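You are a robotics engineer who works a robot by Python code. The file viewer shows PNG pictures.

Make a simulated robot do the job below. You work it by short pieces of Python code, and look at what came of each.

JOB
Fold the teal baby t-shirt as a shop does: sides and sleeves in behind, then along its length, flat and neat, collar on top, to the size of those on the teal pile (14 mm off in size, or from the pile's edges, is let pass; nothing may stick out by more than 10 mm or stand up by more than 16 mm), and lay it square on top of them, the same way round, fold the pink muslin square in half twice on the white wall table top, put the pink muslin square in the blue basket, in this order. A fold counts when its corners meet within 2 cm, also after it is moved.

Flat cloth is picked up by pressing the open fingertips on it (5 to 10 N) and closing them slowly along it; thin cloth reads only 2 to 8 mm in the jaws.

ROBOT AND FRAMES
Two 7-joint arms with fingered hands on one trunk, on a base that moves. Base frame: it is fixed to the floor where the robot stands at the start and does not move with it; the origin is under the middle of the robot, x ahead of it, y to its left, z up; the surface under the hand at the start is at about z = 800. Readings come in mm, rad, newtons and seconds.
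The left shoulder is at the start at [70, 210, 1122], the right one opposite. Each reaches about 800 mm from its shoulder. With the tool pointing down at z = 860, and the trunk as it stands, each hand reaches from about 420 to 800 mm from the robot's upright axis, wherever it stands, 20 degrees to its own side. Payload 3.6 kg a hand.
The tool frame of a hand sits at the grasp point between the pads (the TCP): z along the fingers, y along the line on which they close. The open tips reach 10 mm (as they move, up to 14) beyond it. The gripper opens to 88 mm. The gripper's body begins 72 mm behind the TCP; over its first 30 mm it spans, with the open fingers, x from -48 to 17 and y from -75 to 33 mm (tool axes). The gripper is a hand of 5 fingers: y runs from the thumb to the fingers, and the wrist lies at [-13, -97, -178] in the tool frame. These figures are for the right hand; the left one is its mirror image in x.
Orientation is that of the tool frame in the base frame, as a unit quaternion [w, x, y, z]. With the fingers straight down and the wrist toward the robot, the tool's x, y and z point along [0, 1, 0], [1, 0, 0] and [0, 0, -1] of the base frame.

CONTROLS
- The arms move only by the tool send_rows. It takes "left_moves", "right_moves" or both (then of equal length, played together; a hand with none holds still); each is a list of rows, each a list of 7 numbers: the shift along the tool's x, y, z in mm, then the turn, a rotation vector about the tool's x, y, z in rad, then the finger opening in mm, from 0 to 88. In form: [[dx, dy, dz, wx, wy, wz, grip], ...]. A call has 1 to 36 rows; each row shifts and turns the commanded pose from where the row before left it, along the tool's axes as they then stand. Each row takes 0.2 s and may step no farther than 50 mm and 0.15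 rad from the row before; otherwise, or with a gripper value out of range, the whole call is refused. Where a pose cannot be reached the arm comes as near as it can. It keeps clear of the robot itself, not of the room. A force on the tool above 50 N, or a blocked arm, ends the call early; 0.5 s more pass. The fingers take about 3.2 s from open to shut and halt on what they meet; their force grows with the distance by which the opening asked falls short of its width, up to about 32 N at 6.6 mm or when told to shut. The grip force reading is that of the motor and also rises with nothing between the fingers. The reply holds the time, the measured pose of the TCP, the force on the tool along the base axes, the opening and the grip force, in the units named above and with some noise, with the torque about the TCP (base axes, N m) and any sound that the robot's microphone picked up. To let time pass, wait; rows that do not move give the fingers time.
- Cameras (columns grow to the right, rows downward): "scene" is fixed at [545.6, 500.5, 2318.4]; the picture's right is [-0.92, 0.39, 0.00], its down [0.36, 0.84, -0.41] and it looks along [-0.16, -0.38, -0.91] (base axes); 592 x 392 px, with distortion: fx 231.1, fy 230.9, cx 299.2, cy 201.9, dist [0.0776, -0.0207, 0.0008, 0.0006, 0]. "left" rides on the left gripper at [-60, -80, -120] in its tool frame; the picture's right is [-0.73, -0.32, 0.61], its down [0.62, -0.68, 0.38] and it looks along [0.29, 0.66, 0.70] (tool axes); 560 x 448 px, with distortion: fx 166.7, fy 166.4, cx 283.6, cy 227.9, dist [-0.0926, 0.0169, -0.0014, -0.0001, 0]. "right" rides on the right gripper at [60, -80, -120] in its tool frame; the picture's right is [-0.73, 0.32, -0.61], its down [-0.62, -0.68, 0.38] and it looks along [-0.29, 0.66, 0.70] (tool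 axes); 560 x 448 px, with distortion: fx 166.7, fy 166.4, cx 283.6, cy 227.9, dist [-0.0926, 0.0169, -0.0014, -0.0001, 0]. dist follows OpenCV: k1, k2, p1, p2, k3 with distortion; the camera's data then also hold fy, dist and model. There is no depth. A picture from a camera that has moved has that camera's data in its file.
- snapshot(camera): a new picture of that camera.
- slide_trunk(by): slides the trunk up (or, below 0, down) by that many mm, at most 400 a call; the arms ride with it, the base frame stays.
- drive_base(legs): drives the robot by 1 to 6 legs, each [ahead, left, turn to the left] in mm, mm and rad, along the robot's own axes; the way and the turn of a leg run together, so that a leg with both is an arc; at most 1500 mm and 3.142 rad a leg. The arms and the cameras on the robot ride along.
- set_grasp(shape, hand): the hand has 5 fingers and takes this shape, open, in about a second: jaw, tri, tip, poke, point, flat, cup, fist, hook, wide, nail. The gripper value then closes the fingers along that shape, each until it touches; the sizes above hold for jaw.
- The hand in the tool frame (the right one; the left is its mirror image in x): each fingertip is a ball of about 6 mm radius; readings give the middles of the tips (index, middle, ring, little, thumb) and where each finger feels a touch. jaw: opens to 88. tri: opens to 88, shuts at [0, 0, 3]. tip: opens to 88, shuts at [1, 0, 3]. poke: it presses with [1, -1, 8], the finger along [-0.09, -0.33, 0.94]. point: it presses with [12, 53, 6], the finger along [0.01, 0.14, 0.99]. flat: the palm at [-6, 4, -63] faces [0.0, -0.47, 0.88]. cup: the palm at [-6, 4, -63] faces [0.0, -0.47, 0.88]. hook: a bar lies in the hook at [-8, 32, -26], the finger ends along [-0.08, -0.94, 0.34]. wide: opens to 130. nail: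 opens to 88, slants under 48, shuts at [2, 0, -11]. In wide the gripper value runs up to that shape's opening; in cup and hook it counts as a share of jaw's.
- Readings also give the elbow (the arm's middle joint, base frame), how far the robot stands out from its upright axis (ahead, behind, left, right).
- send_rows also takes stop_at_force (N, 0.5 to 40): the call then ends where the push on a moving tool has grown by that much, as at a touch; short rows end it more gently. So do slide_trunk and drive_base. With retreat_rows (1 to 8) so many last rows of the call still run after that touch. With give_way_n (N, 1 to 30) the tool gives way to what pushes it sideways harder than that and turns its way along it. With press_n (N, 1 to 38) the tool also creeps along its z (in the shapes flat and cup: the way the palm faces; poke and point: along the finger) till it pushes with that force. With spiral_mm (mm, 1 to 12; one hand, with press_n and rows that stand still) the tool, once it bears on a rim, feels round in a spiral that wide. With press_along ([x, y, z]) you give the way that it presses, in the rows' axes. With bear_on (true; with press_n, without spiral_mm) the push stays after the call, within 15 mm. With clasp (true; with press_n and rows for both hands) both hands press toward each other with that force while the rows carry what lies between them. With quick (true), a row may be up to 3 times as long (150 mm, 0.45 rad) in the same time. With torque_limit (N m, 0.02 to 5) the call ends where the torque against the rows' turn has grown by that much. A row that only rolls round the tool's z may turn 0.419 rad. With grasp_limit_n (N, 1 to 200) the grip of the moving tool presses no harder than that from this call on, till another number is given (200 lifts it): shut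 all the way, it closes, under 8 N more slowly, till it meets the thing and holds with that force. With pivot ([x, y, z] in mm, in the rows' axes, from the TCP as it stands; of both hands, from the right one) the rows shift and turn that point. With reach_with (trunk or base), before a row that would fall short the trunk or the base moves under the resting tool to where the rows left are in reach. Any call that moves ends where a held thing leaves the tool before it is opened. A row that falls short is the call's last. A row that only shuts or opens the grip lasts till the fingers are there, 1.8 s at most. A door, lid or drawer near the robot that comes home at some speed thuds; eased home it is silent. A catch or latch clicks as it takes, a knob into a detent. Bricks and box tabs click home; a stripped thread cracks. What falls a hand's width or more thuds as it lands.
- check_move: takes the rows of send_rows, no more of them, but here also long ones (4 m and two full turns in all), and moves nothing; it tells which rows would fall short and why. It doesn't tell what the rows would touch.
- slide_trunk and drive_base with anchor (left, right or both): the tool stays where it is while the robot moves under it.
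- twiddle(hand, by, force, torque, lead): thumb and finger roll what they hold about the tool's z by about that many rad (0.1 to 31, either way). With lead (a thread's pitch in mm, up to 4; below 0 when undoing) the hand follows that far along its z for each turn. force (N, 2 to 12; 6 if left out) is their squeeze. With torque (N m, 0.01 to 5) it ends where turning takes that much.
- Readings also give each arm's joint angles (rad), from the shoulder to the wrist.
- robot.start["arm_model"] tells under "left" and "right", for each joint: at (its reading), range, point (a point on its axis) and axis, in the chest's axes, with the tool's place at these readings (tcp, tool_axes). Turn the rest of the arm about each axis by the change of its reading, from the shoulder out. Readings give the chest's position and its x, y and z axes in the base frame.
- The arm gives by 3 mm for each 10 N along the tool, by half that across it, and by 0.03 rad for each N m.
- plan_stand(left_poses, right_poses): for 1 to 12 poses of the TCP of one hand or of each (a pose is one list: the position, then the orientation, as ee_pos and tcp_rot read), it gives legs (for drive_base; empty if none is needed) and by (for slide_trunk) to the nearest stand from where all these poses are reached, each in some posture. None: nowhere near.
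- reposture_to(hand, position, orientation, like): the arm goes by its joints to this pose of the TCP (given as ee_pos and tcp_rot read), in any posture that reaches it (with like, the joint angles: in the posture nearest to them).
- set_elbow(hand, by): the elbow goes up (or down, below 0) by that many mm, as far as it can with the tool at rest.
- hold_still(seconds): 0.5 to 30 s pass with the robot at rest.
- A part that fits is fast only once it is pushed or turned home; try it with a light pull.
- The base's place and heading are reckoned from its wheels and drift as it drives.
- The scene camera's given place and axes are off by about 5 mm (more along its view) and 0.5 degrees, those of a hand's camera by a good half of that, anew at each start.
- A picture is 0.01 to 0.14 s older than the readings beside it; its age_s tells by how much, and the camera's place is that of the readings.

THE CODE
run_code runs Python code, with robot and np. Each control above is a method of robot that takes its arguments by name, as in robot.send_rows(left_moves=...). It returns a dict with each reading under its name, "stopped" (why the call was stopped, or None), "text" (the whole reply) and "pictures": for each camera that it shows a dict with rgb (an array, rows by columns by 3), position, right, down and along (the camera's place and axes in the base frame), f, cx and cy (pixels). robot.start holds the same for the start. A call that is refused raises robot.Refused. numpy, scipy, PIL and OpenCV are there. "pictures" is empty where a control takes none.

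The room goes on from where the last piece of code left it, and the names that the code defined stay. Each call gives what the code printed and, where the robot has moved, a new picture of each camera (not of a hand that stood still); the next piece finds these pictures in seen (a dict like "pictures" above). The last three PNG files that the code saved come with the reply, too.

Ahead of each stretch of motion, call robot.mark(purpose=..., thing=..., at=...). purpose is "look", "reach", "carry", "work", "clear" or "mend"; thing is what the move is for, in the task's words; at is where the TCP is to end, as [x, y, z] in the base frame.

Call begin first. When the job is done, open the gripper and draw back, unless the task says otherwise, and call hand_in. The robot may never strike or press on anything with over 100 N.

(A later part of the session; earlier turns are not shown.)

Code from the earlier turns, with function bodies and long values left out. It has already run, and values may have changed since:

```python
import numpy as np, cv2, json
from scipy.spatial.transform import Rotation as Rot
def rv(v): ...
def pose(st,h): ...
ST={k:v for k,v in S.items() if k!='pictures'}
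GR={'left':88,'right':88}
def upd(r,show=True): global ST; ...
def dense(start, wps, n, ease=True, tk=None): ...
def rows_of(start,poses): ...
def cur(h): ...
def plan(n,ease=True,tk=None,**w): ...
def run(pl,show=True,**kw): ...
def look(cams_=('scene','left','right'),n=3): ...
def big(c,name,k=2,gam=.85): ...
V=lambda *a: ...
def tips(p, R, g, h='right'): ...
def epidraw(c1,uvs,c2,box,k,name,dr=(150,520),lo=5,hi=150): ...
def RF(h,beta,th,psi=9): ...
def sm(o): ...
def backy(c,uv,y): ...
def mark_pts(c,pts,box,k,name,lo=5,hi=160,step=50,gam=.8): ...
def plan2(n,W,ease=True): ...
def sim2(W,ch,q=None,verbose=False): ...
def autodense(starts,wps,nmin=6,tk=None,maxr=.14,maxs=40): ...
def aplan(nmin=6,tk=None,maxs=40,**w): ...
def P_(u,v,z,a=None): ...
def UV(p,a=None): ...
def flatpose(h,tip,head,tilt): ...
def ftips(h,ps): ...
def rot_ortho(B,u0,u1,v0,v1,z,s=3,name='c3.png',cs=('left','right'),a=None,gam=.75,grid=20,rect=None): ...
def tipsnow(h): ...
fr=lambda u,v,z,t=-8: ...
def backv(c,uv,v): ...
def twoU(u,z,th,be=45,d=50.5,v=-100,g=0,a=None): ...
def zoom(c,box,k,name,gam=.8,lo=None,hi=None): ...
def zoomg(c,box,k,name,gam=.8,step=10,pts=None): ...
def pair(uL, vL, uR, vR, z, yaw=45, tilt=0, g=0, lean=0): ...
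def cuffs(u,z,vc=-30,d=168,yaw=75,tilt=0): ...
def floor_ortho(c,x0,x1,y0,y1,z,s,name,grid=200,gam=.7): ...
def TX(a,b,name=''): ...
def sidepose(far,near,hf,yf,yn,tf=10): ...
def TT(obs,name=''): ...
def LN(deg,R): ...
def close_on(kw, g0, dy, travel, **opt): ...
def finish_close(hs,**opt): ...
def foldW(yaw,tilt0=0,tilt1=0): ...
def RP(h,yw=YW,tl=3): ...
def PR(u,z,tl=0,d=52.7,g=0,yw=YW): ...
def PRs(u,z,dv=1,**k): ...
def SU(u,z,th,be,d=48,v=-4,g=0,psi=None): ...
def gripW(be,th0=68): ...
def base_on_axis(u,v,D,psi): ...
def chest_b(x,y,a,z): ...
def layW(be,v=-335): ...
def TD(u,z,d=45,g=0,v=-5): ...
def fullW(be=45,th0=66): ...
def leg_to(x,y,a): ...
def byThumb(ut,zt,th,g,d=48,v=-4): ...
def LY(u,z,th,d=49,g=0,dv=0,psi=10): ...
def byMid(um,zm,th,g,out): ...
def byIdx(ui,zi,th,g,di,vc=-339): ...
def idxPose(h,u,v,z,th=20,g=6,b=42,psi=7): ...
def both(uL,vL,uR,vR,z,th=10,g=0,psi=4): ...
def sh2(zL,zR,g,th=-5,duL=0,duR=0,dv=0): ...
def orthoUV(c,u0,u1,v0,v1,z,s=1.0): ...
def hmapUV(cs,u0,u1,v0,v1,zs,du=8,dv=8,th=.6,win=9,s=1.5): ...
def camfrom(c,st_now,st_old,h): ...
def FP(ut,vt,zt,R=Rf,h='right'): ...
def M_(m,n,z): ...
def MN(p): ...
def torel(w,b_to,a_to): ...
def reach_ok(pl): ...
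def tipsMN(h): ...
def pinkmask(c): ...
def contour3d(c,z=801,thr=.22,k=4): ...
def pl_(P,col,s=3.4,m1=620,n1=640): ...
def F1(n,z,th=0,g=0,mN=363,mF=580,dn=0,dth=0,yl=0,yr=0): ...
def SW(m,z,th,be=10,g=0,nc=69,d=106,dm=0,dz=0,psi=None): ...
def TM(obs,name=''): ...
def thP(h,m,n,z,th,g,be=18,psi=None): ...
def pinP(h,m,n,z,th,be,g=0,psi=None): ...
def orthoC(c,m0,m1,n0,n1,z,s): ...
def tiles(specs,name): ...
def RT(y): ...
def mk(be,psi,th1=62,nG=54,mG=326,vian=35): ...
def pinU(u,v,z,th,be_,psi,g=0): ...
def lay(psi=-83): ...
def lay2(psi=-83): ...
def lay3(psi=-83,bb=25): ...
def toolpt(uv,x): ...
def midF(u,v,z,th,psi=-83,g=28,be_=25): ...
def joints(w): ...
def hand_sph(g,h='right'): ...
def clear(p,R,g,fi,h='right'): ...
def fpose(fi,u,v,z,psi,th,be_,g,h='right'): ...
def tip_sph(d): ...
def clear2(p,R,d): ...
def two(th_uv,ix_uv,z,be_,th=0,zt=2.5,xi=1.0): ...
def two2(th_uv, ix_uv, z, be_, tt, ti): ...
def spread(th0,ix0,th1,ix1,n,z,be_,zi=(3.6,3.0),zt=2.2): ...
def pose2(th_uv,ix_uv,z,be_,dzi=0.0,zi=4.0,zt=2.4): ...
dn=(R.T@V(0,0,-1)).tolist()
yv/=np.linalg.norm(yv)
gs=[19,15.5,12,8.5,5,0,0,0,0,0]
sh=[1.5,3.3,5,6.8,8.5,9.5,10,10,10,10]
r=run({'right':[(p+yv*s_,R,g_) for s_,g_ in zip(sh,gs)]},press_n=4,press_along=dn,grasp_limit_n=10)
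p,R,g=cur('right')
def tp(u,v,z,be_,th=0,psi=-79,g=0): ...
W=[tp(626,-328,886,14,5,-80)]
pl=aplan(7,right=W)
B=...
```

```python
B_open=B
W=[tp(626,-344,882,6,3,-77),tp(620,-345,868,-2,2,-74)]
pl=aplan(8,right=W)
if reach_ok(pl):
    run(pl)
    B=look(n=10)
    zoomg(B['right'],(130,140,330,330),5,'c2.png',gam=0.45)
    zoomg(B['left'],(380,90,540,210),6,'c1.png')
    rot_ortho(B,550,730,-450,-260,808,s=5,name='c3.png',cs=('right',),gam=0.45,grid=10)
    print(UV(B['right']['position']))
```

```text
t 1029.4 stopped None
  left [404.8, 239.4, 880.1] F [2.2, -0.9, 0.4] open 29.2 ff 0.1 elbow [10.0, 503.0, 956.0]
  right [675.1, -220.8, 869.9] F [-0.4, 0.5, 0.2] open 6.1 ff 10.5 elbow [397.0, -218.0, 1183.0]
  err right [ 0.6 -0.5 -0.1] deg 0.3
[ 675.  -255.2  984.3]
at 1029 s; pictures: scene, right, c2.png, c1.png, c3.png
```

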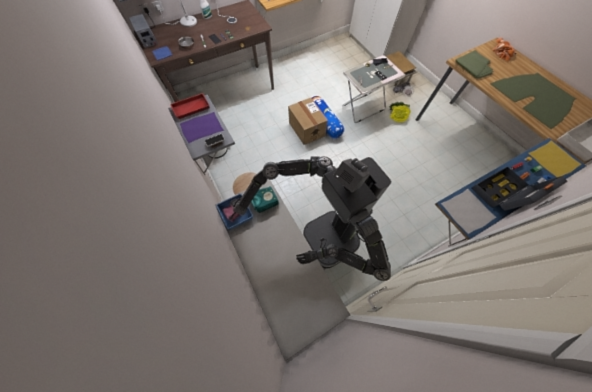

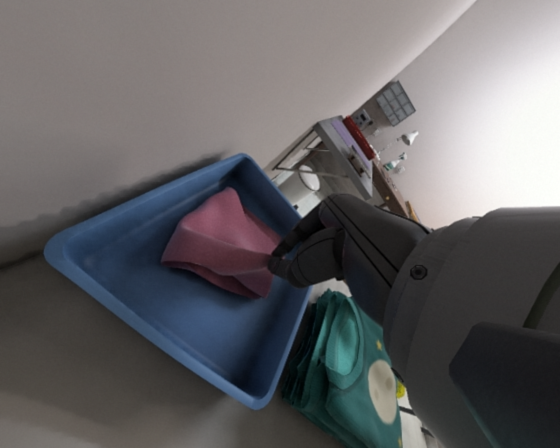

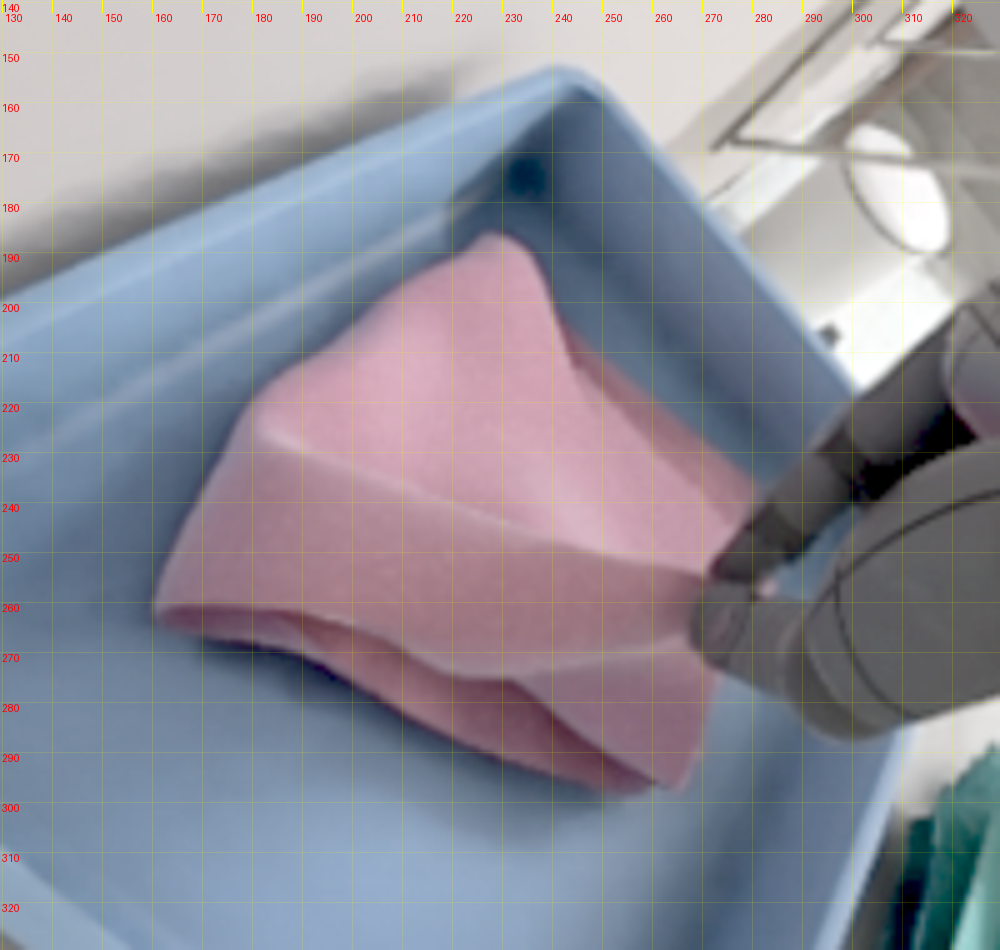

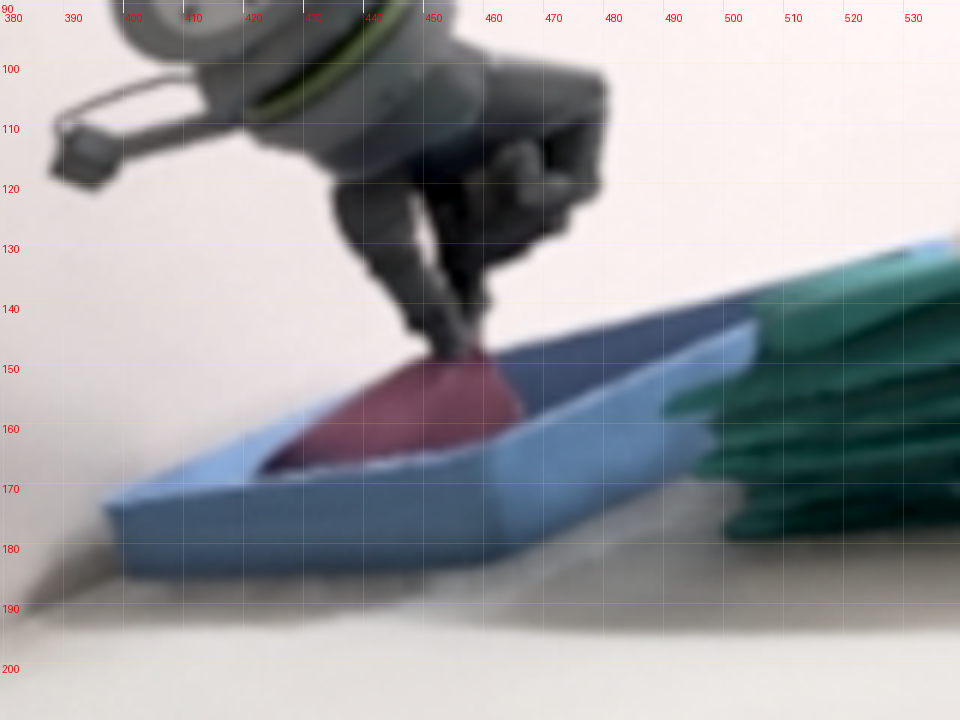

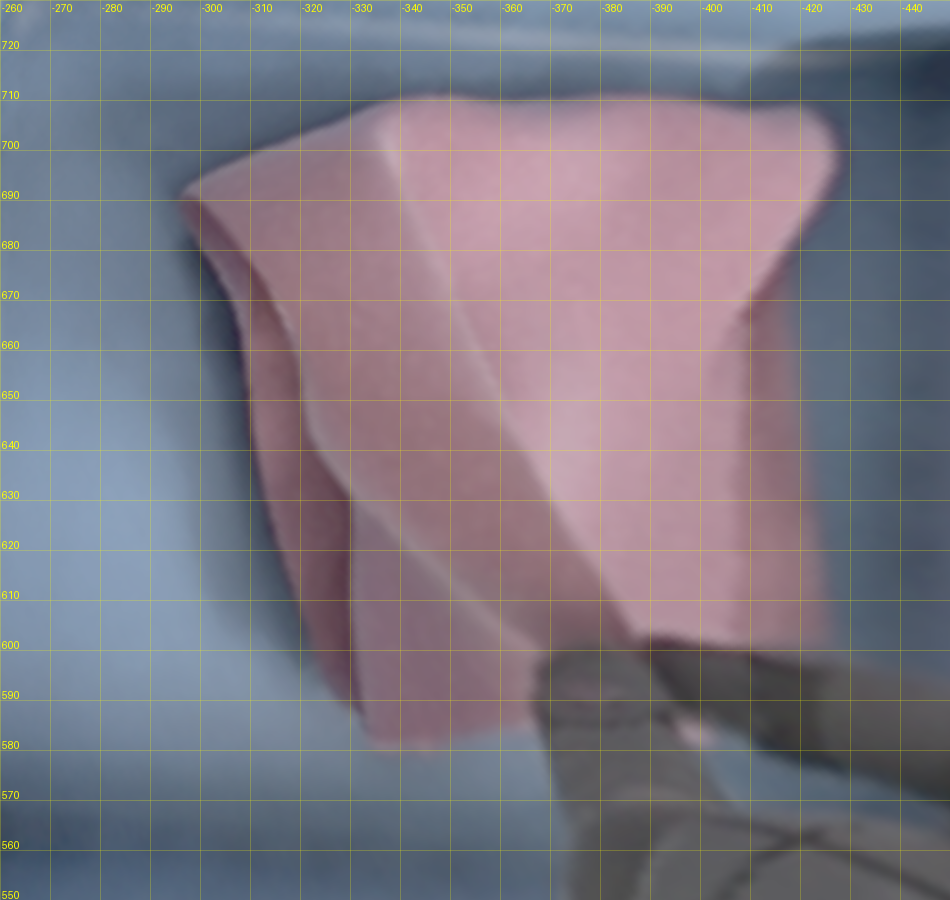

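```python
W=[tp(610,-328,850,-4,1,-77),tp(602,-313,826,-6,0,-79),tp(601,-311,819,-6,0,-79)]
pl=aplan(9,right=W)
p,R,_=W[-1]
pl['right']+=[(p,R,8),(p+V(0,0,1),R,15),(p+V(0,0,5),R,20)]
wh=pose2((612,-334),(612,-386),846,-6,-2,3.4,2.45)
pl['right']+=dense(pl['right'][-1],[(p+V(0,0,28),R,28),wh],8)
if reach_ok(pl):
    run(pl)
    B=look(n=10)
    zoomg(B['right'],(110,120,330,340),4,'c2.png',gam=0.5)
    rot_ortho(B,550,730,-450,-260,808,s=5,name='c3.png',cs=('right',),gam=0.5,grid=10)
    print(UV(B['right']['position']))
```

```text
t 1033.8 stopped None
  left [404.8, 239.4, 880.1] F [2.1, -0.9, 0.4] open 29.2 ff 0.1 elbow [10.0, 502.0, 957.0]
  right [669.6, -236.7, 848.2] F [-0.5, 0.9, -0.2] open 38.8 ff 0.1 elbow [399.0, -209.0, 1155.0]
  err right [-0.   0.4  0.3] deg 0.2
[ 682.2 -281.5  962.7]
at 1034 s; pictures: scene, right, c2.png, c3.png
```

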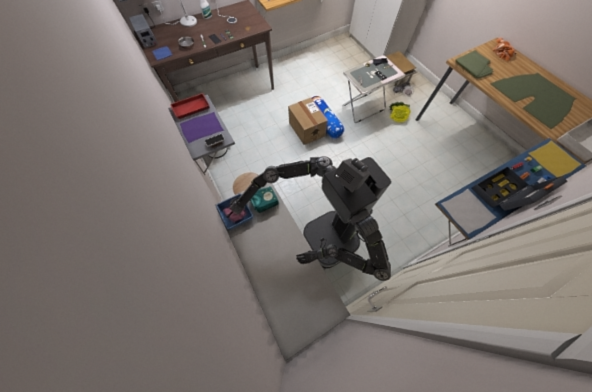

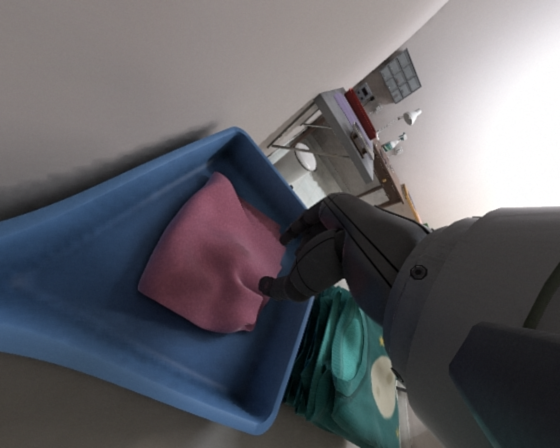

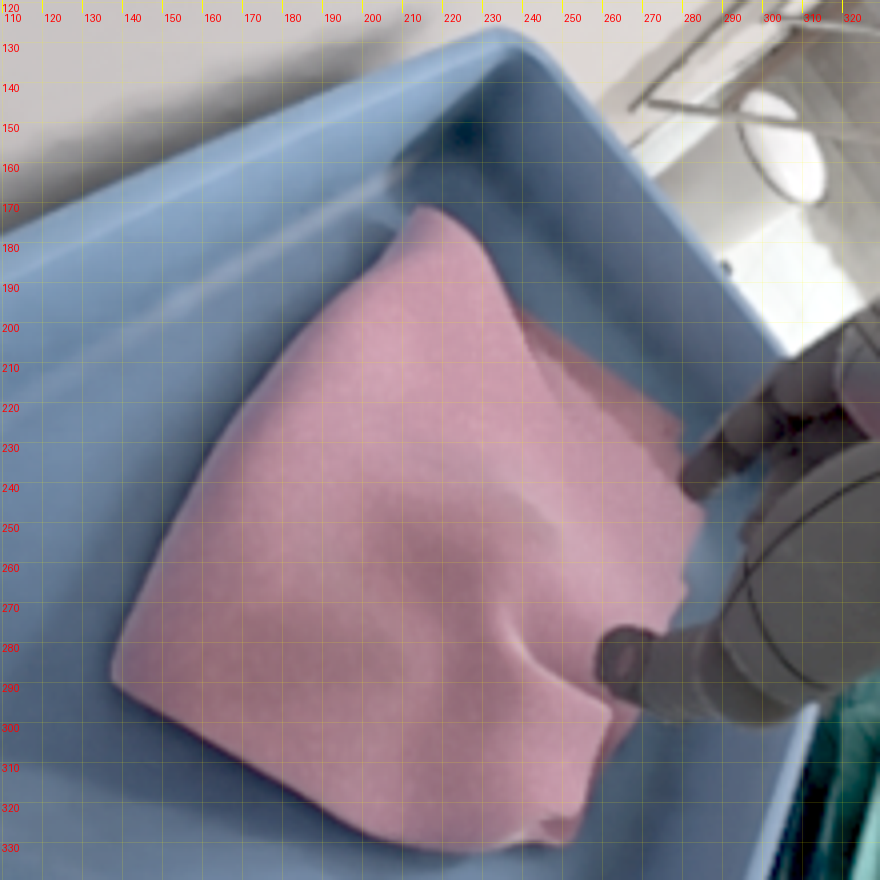

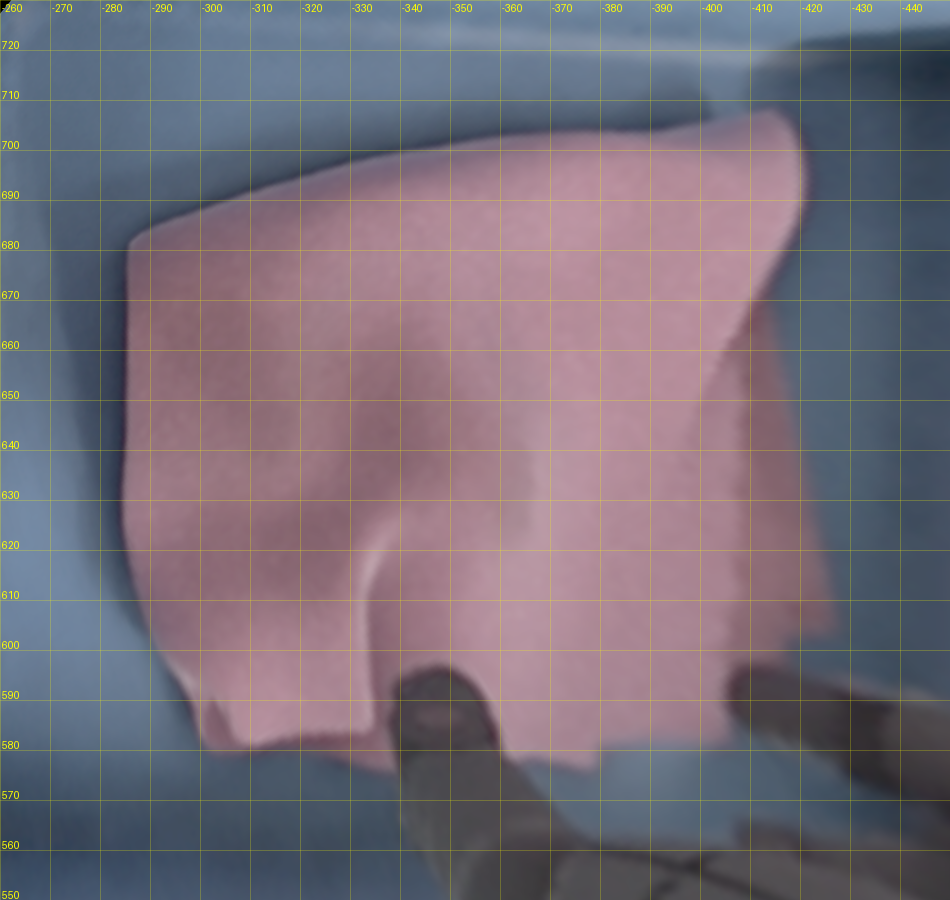

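```python
r=robot.set_grasp(shape='jaw',hand='right'); upd(r,False); GR['right']=88.0
def thU(u,v,z,th,g,psi,be_=0):
    R=RF('right',be_,th,psi); t=tips(np.zeros(3),R,g,'right')[4]; return (P_(u,v,z)-t,R,g)
W=[thU(630,-322,866,4,62,-30,0),thU(655,-345,845,14,44,21,0)]
pl=aplan(16,right=W)
for p,R,g in pl['right'][::2]: print([np.round(UV(x)).astype(int).tolist() for x in tips(p,R,g,'right')[[0,2,3,4]]],round(g))
print(reach_ok(pl))
W2=W+[thU(655,-345,815,14,44,21),thU(641,-347,815,-3,44,21)]
print(reach_ok(aplan(16,right=W2)))
```

```text
[[618, -409, 844], [592, -411, 850], [580, -412, 862], [612, -309, 848]] 87
[[624, -407, 847], [598, -410, 852], [586, -412, 864], [613, -309, 850]] 86
[[633, -404, 851], [607, -409, 856], [595, -412, 868], [614, -309, 854]] 83
[[647, -397, 857], [622, -406, 861], [610, -410, 873], [617, -310, 859]] 79
[[664, -388, 863], [641, -401, 867], [630, -408, 879], [621, -313, 863]] 74
[[681, -376, 868], [661, -394, 871], [651, -403, 882], [626, -318, 866]] 67
[[694, -364, 870], [678, -386, 872], [671, -397, 884], [632, -324, 865]] 60
[[703, -352, 869], [693, -377, 871], [688, -389, 882], [638, -331, 862]] 55
[[707, -343, 866], [703, -369, 868], [700, -382, 880], [644, -337, 856]] 51
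[[709, -337, 862], [709, -364, 865], [708, -377, 876], [649, -341, 852]] 48
[[709, -333, 860], [712, -360, 862], [712, -373, 873], [652, -343, 848]] 46
[[709, -331, 858], [714, -358, 861], [714, -371, 872], [654, -345, 846]] 44
True
True
at 1035 s; pictures: scene, right
```

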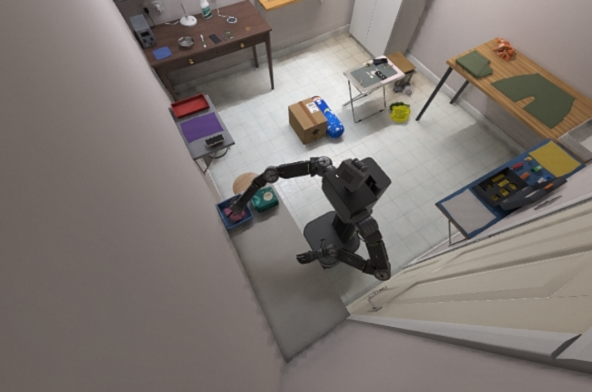

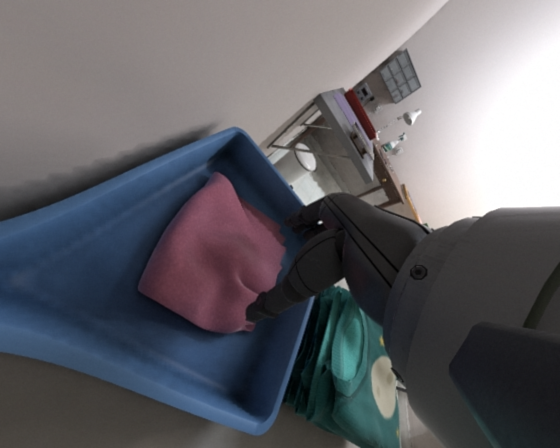

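```python
W=[thU(630,-322,866,6,58,-30,0),thU(655,-345,842,22,30,21,0)]
pl=aplan(18,right=W)
if reach_ok(pl):
    robot.mark(purpose='mend',thing='pink muslin square',at=[float(x) for x in thU(641,-347,815,-3,44,21)[0]])
    run(pl)
    B=look(n=10)
    big(B['right'],'c2.png',gam=0.65)
    rot_ortho(B,550,740,-450,-260,810,s=5,name='c3.png',cs=('right',),gam=0.5,grid=10)
    print(UV(B['right']['position']))
```

```text
t 1041.1 stopped None
  left [404.8, 239.0, 880.1] F [2.2, -0.7, -0.1] open 29.2 ff 0.1 elbow [11.0, 503.0, 956.0]
  right [727.0, -205.8, 851.3] F [-0.6, 0.4, 0.4] open 31.3 ff 0.1 elbow [337.0, -325.0, 1129.0]
  err right [-0.3  0.8 -0.4] deg 0.3
[ 547.5 -303.1  933. ]
at 1041 s; pictures: scene, right, c2.png, c3.png
```

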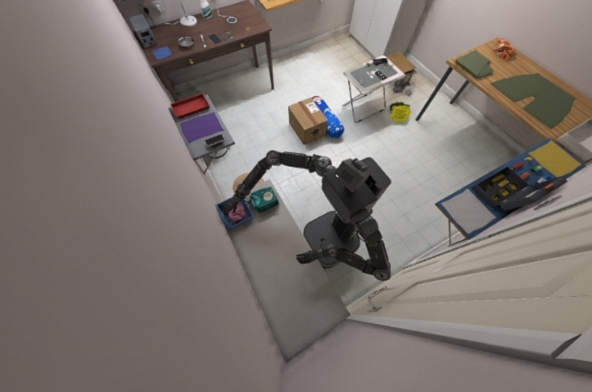

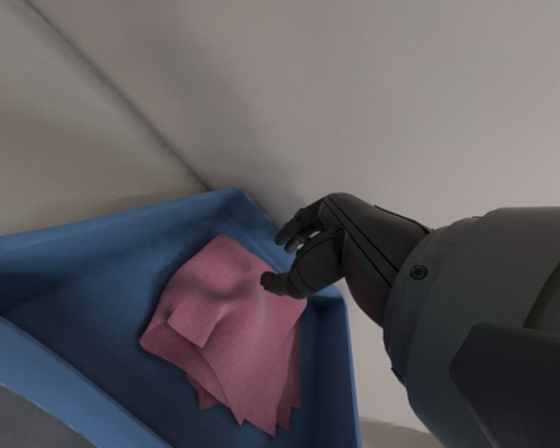

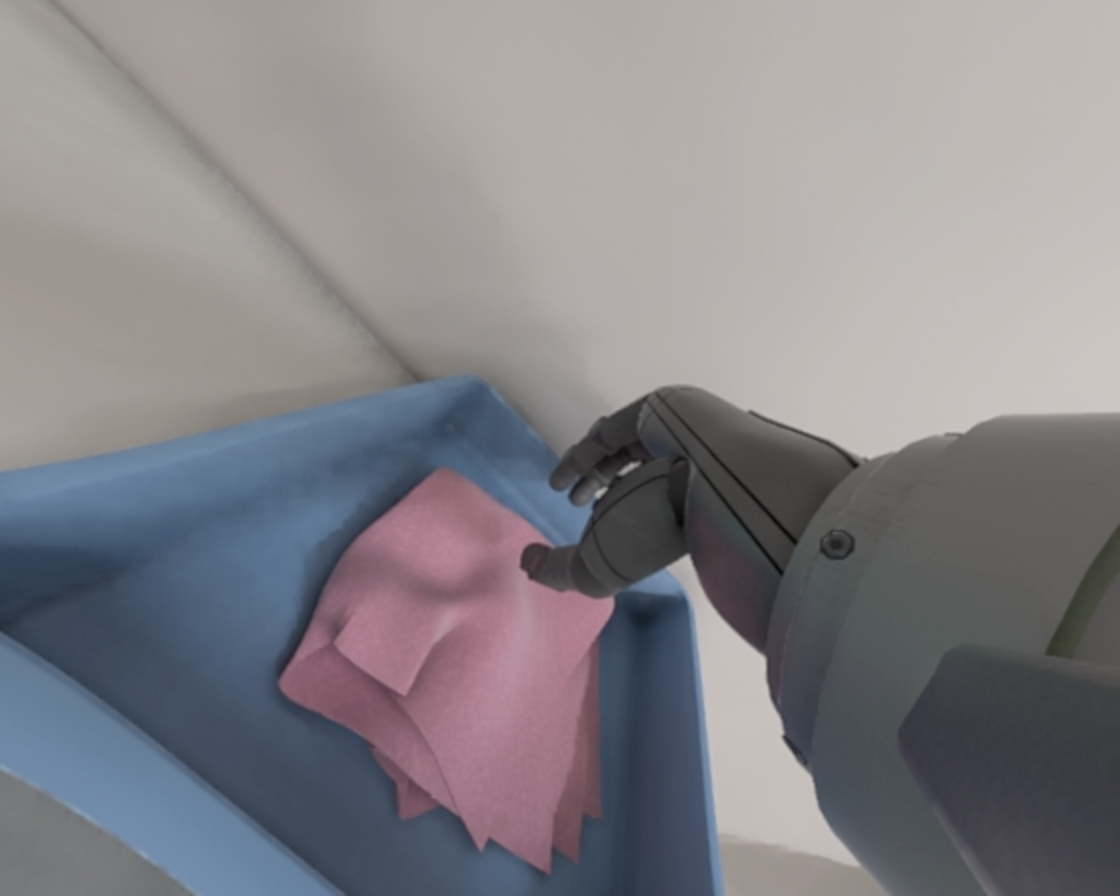

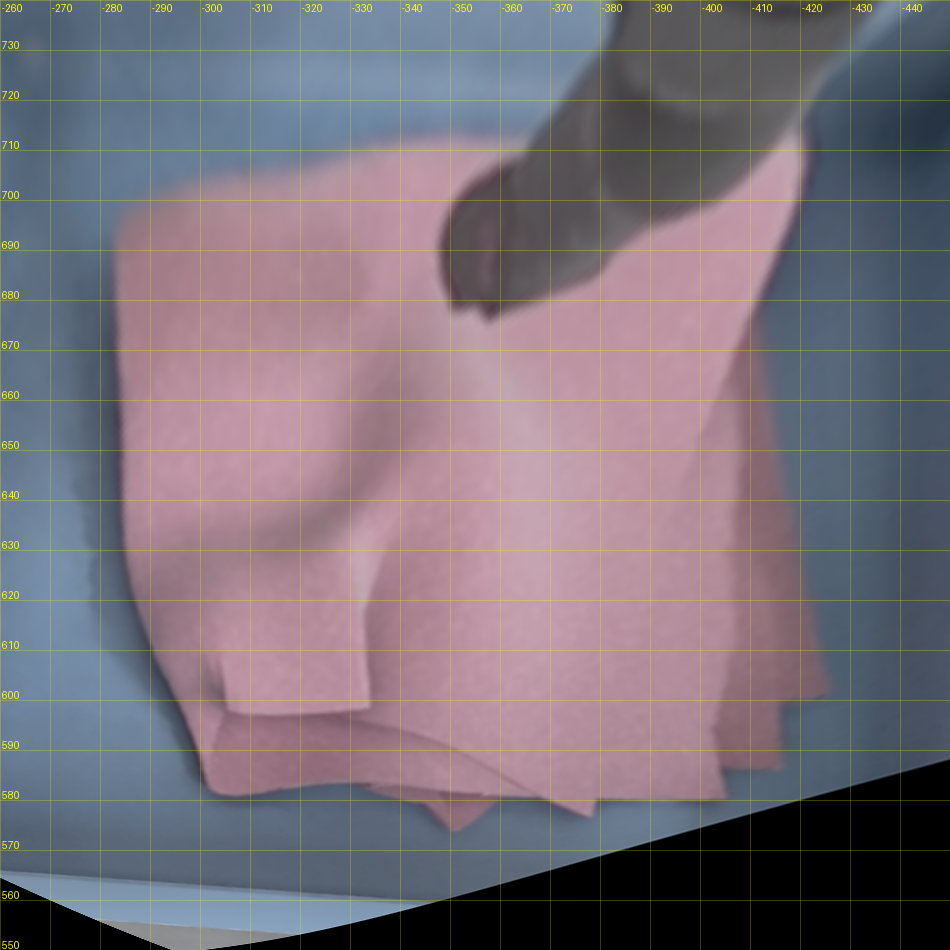

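```python
B_fan=B
pl=plan(6,right=[thU(656,-351,817,22,30,21)])
run(pl)
p,R,g=cur('right'); dn=(R.T@V(0,0,-1)).tolist()
r=run({'right':[(p,R,30)]*6},press_n=4.5,press_along=dn)
p,R=pose(ST,'right'); T=[UV(p+R@np.array(x)) for x in ST['right_fingertips']]; print(np.round(T,1).tolist(),ST.get('right_mean force'))
zt=T[4][2]
B=look(('right',),n=4)
big(B['right'],'c2.png',gam=0.65)
```

```text
t 1042.7 stopped None
  left [404.8, 239.0, 880.1] F [2.2, -0.5, 0.0] open 29.2 ff 0.0 elbow [11.0, 503.0, 956.0]
  right [729.3, -212.5, 827.0] F [-0.6, 0.4, 0.8] open 31.3 ff 0.2 elbow [338.0, -317.0, 1109.0]
  err right [-0.1 -0.2  0.3] deg 0.3
t 1044.3 stopped None
  left [404.6, 239.2, 880.2] F [2.2, -0.6, 0.1] open 29.2 ff 0.1 elbow [11.0, 503.0, 956.0]
  right [729.6, -212.0, 823.7] F [-0.6, 0.0, 3.7] open 29.9 ff 0.0 elbow [339.0, -315.0, 1106.0]
  err right [ 0.3  0.5 -3.3] deg 0.2
[[694.1, -339.0, 829.0], [698.4, -352.8, 828.8], [699.5, -366.2, 832.9], [699.2, -379.5, 841.5], [657.5, -351.2, 813.0]] [-0.66, 0.17, 1.71]
at 1044 s; pictures: scene, right, c2.png
```

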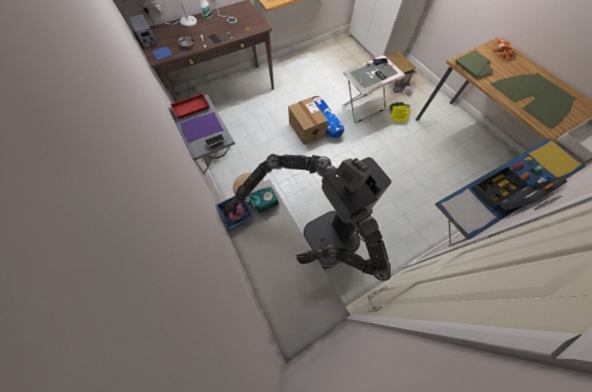

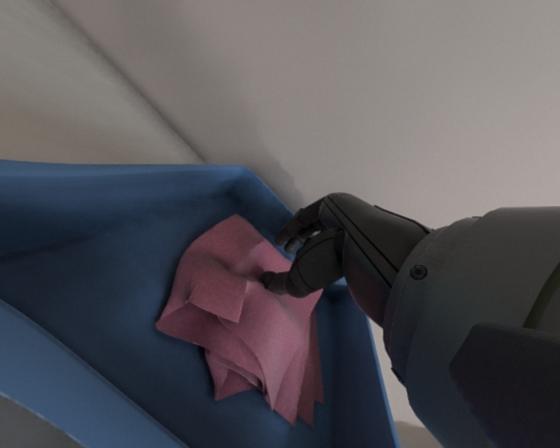

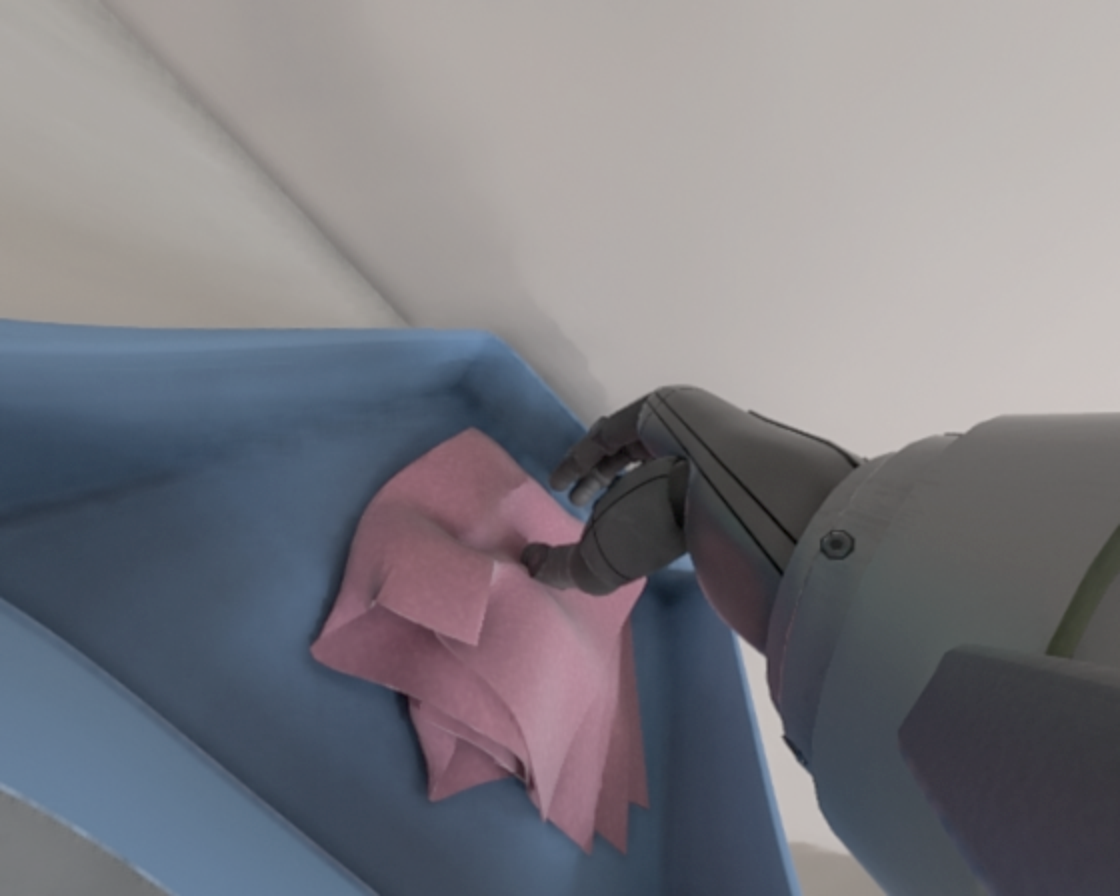

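```python
p,R,g=cur('right')
w0=thU(657,-351,813,22,30,21); off=p-w0[0]; print(off)
W=[thU(650,-352,813,21,37,21),thU(642,-353.5,813,16,44,21),thU(641,-353.5,813,-1,44,21)]
W=[(a+off,b,c) for a,b,c in W]
pl=plan(12,tk=[0,1,2,4],right=W)
Rm=RF('right',0,8,21); dn=(Rm.T@V(0,0,-1)).tolist()
if reach_ok(pl):
    r=run(pl,press_n=4.5,press_along=dn)
    p,R=pose(ST,'right'); T=[UV(p+R@np.array(x)) for x in ST['right_fingertips']]; print(np.round(T,1).tolist(),ST.get('right_mean force'),ST['right_ft_torque'])
    print([l for l in r['text'].split('\n') if 'touch' in l])
    B=look(('right',),n=6)
    zoomg(B['right'],(120,150,360,420),4,'c2.png',gam=0.5)
    rot_ortho(B,540,740,-450,-260,810,s=5,name='c3.png',cs=('right',),gam=0.5,grid=10)
```

```text
[-0.8  0.1  1. ]
t 1047.3 stopped None
  left [404.6, 239.3, 880.2] F [2.2, -1.1, 0.2] open 29.2 ff 0.1 elbow [11.0, 503.0, 956.0]
  right [722.8, -214.0, 814.9] F [-1.5, -0.3, 2.6] open 44.5 ff 0.0 elbow [386.0, -245.0, 1146.0]
  err right [-0.2  0.2 -0.2] deg 0.4
[[695.9, -338.2, 811.7], [698.3, -352.6, 812.3], [700.6, -366.2, 814.5], [705.1, -378.3, 824.7], [638.9, -353.8, 813.2]] [-0.66, 0.17, 1.71] [-0.02, -0.05, -0.05]
[]
at 1047 s; pictures: scene, right, c2.png, c3.png
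```

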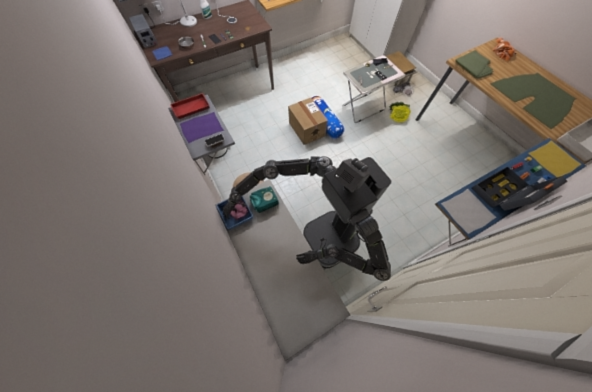

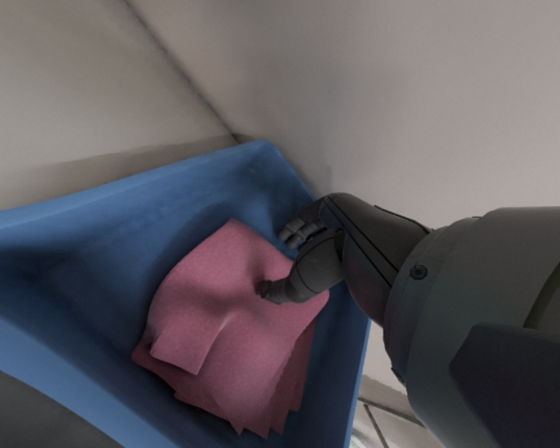

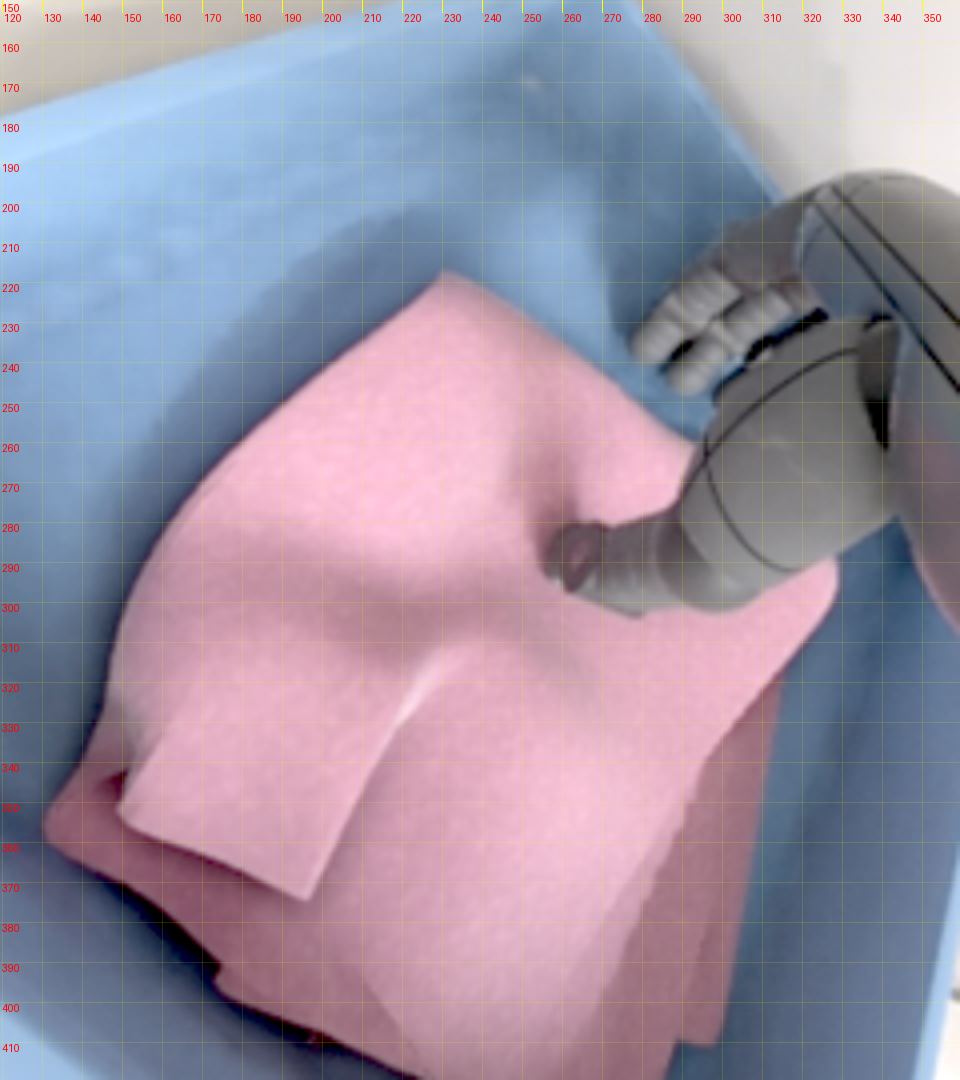

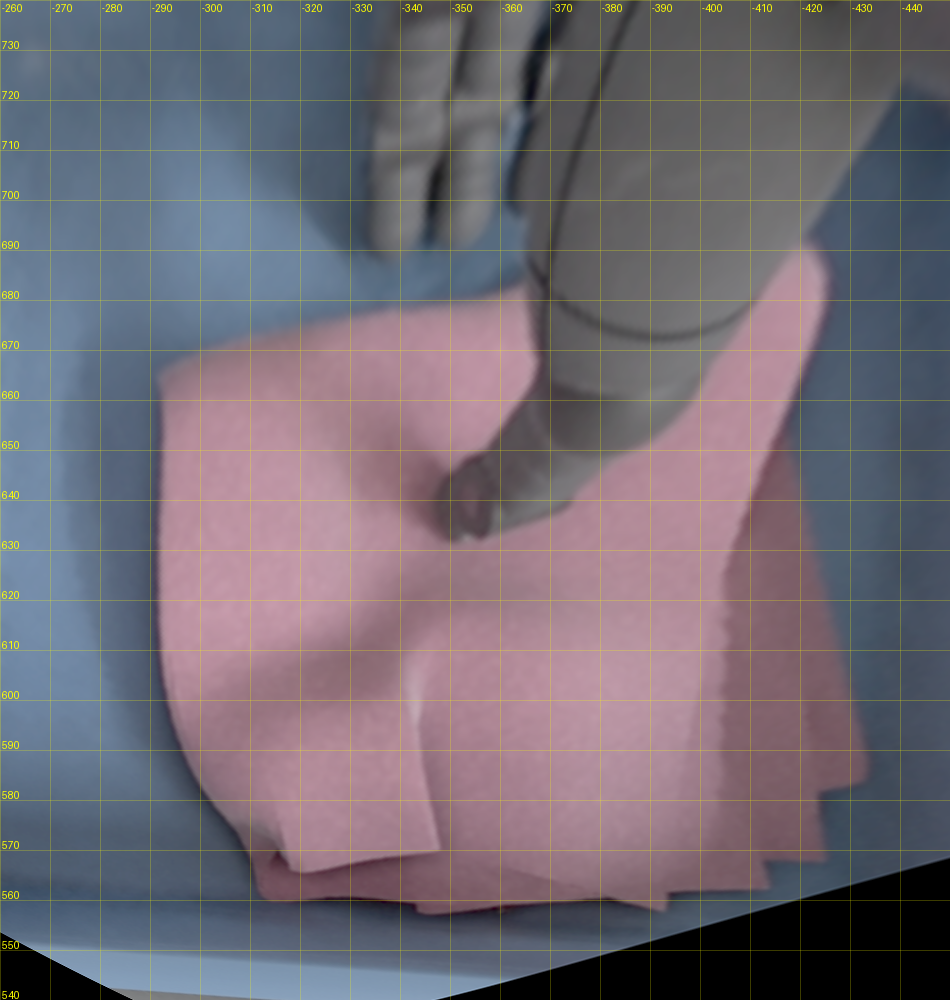

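```python
p,R,g=cur('right')
R2=R@rv([np.radians(0),0,0])
Rn=RF('right',0,-2.3,21); print(np.degrees(Rot.from_matrix(R.T@Rn).as_rotvec()))
dn=(Rn.T@V(0,0,-1)).tolist()
gs=[44,44,40,36,32,28,24,20,16,12,8,0,0,0,0,0,0]
rows=[(p+V(0,0,-0.6),Rn,g_) for g_ in gs]
r=run({'right':rows},press_n=5,press_along=dn,grasp_limit_n=12)
p,R=pose(ST,'right'); T=[UV(p+R@np.array(x)) for x in ST['right_fingertips']]; print(np.round(T,1).tolist(),ST.get('right_mean force'),ST['right_ft_torque'])
print([l for l in r['text'].split('\n') if 'touch' in l])
B=look(('right',),n=6)
zoomg(B['right'],(120,150,360,420),4,'c2.png',gam=0.5)
rot_ortho(B,540,740,-450,-260,810,s=5,name='c3.png',cs=('right',),gam=0.5,grid=10)
```

```text
[ 1.5  0.1 -0.3]
t 1051.7 stopped None
  left [404.4, 239.5, 880.2] F [2.0, -0.9, 0.2] open 29.2 ff 0.1 elbow [11.0, 503.0, 956.0]
  right [723.6, -214.3, 813.8] F [-2.0, 0.6, 4.9] open 10.2 ff 11.9 elbow [388.0, -238.0, 1139.0]
  err right [ 0.8 -0.3 -0.5] deg 0.2
[[677.9, -341.9, 810.1], [681.9, -356.2, 811.5], [680.3, -369.4, 812.0], [685.8, -381.9, 822.9], [667.1, -347.4, 813.7]] [-0.66, 0.51, 4.9] [-0.01, -0.15, -0.05]
['right_touch: [[7.7, 9.6, 8.7], -, -, -, -]']
at 1052 s; pictures: scene, right, c2.png, c3.png
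```

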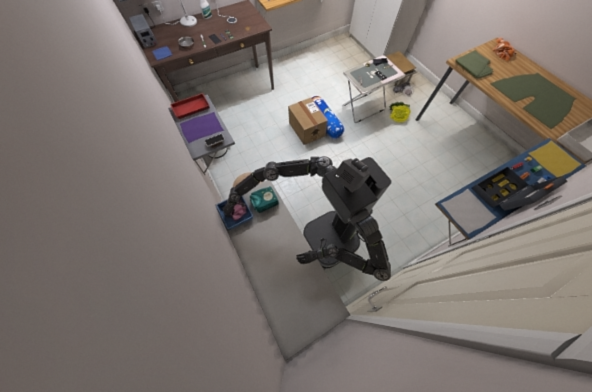

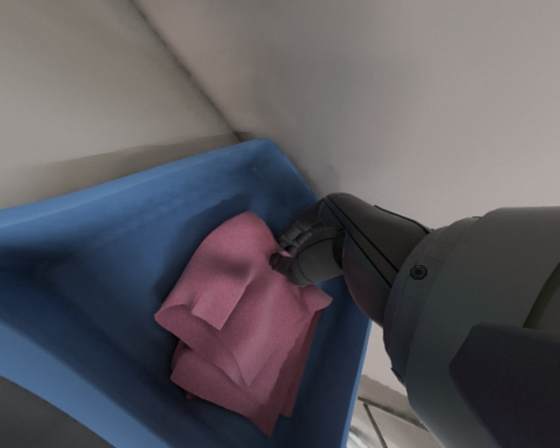

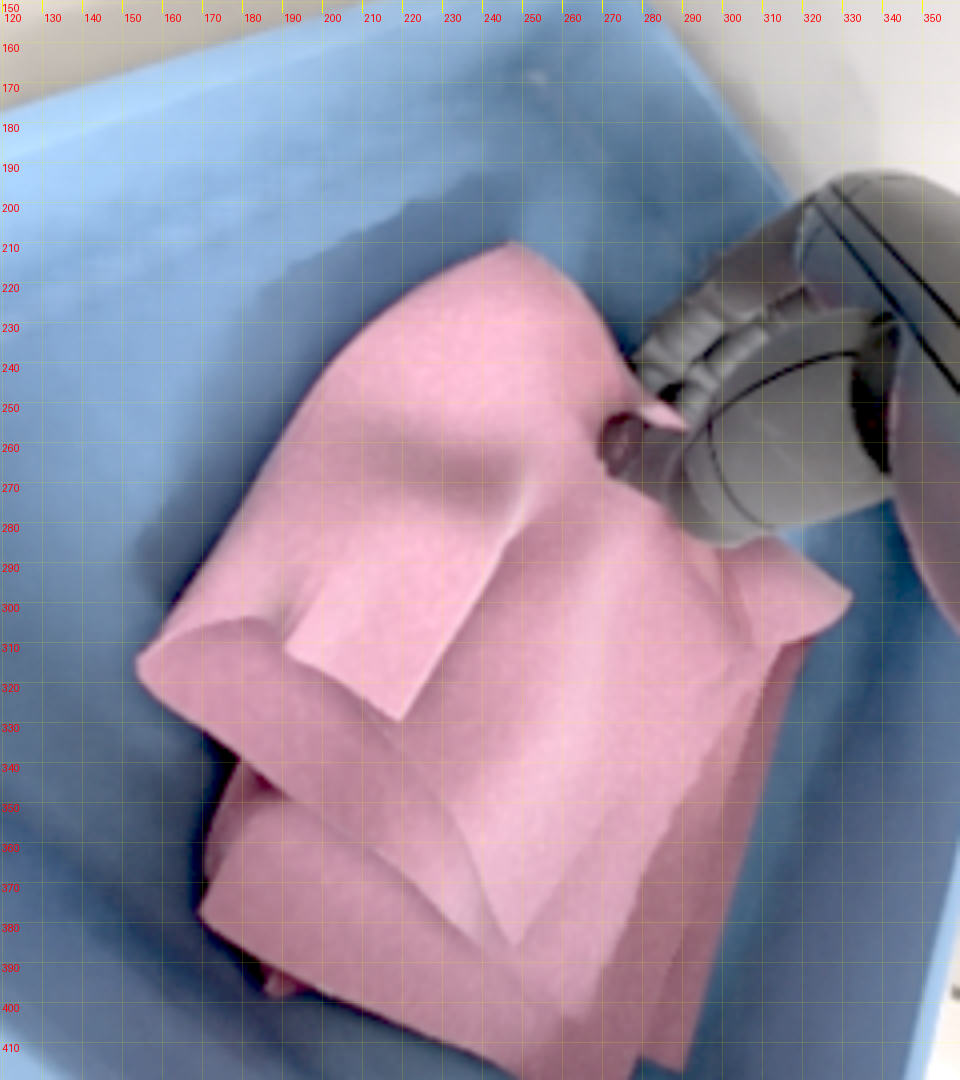

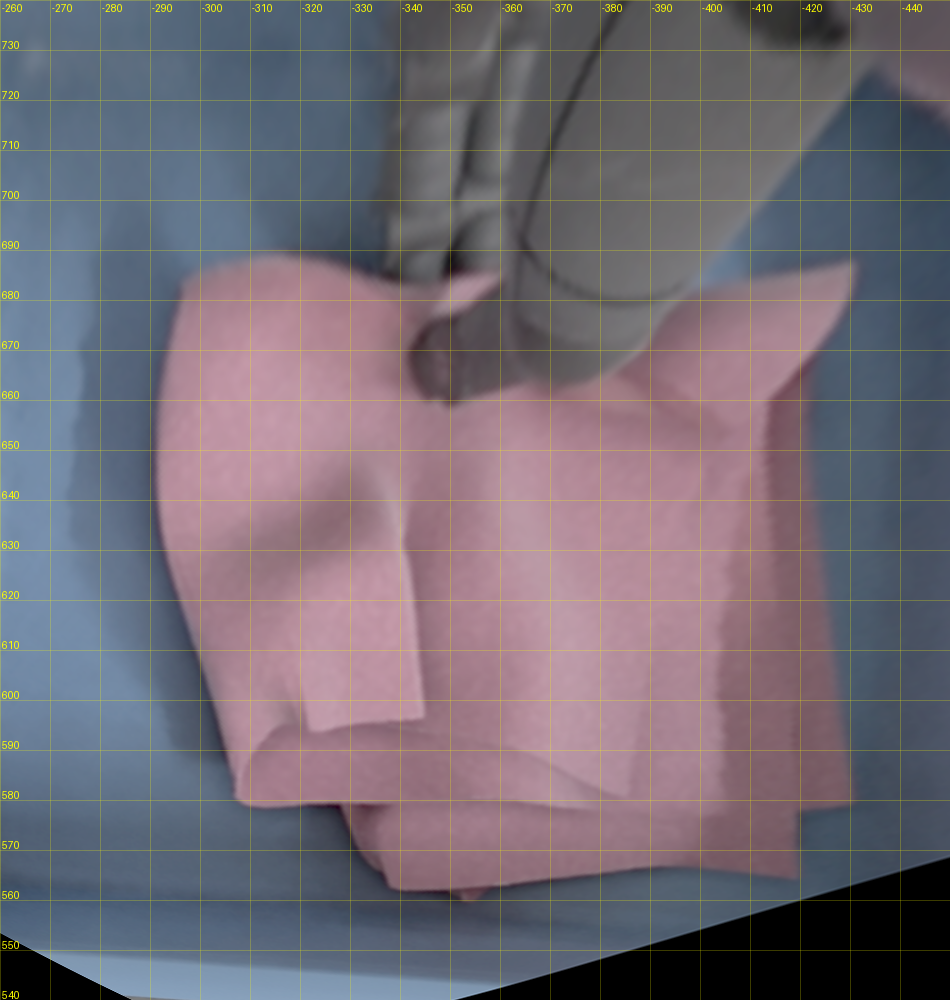

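```python
p,R,g=cur('right'); print(UV(p))
W=[pinU(668,-350,835,-4,0,19),pinU(655,-351,880,-6,0,16),pinU(640,-352,925,-6,0,13),pinU(636,-352,958,-6,0,11)]
pl=aplan(16,right=W)
if reach_ok(pl):
    run(pl)
    B=look(n=8)
    zoomg(B['right'],(130,170,380,420),4,'c2.png',gam=0.5)
    zoomg(B['left'],(390,60,540,200),7,'c1.png',gam=0.6)
    c=B['scene']; zoomg(c,(215,185,265,235),16,'c3.png',gam=0.7)
```

```text
[ 669.4 -348.4  813.8]
right hand would fall short: row 12, 13, 14, 16 (row 12: joint 6, 7 at its end (1 is at the shoulder); short by 12.0 mm and 0.017 rad; another posture of the arm reaches the last pose; with reach_with the robot looks for a place from which the rows are in reach)
right fingertips at the last pose, as now bent (base frame): [[700.0, -218.0, 956.0], [703.0, -232.0, 957.0], [702.0, -246.0, 958.0], [708.0, -258.0, 969.0], [689.0, -224.0, 960.0]]
at 1052 s; pictures: scene
```

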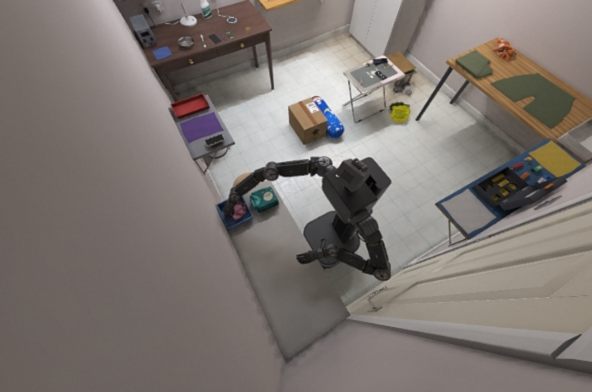

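```python
print(ST['right_joint angles'])
def liftW(th,be_,psi,z=955,u=638):
    return [pinU(668,-350,835,-3,0,19),pinU(657,-351,880,(th-3)/2,be_*.4,19+(psi-19)*.3),pinU(643,-352,922,th,be_*.8,19+(psi-19)*.7),pinU(u,-352,z,th,be_,psi)]
for th,be_,psi in [(0,0,11),(5,0,11),(-5,8,11),(-5,0,-10),(-8,0,-25),(0,8,0),(-8,8,-15)]:
    pl=aplan(16,right=liftW(th,be_,psi))
    t=robot.check_move(right_moves=rows_of(cur('right'),pl['right']))['text']
    print(th,be_,psi,'OK' if 'every row is in reach' in t else t[:150])
```

```text
[1.539, 0.525, -2.58, 0.672, -0.18, 0.461, 2.375]
0 0 11 right hand would fall short: row 14, 16 (row 14: joint 6, 7 at its end (1 is at the shoulder); short by 5.0 mm and 0.0 rad; another posture of the arm
5 0 11 OK
-5 8 11 OK
-5 0 -10 right hand would fall short: row 10, 11, 12, 13, 14, 16 (row 10: joint 6, 7 at its end (1 is at the shoulder); short by 14.0 mm and 0.07 rad; another 
-8 0 -25 right hand would fall short: row 8, 9, 10, 11, 12, 13, 14, 16 (row 8: joint 5, 6, 7 at its end (1 is at the shoulder); short by 3.0 mm and 0.017 rad; 
0 8 0 right hand would fall short: row 11, 12, 13, 14, 16 (row 11: joint 6, 7 at its end (1 is at the shoulder); short by 5.0 mm and 0.017 rad; another post
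-8 8 -15 right hand would fall short: row 9, 10, 11, 12, 13, 14 (row 9: joint 6, 7 at its end (1 is at the shoulder); short by 7.0 mm and 0.035 rad; another po
at 1052 s; pictures: scene
```

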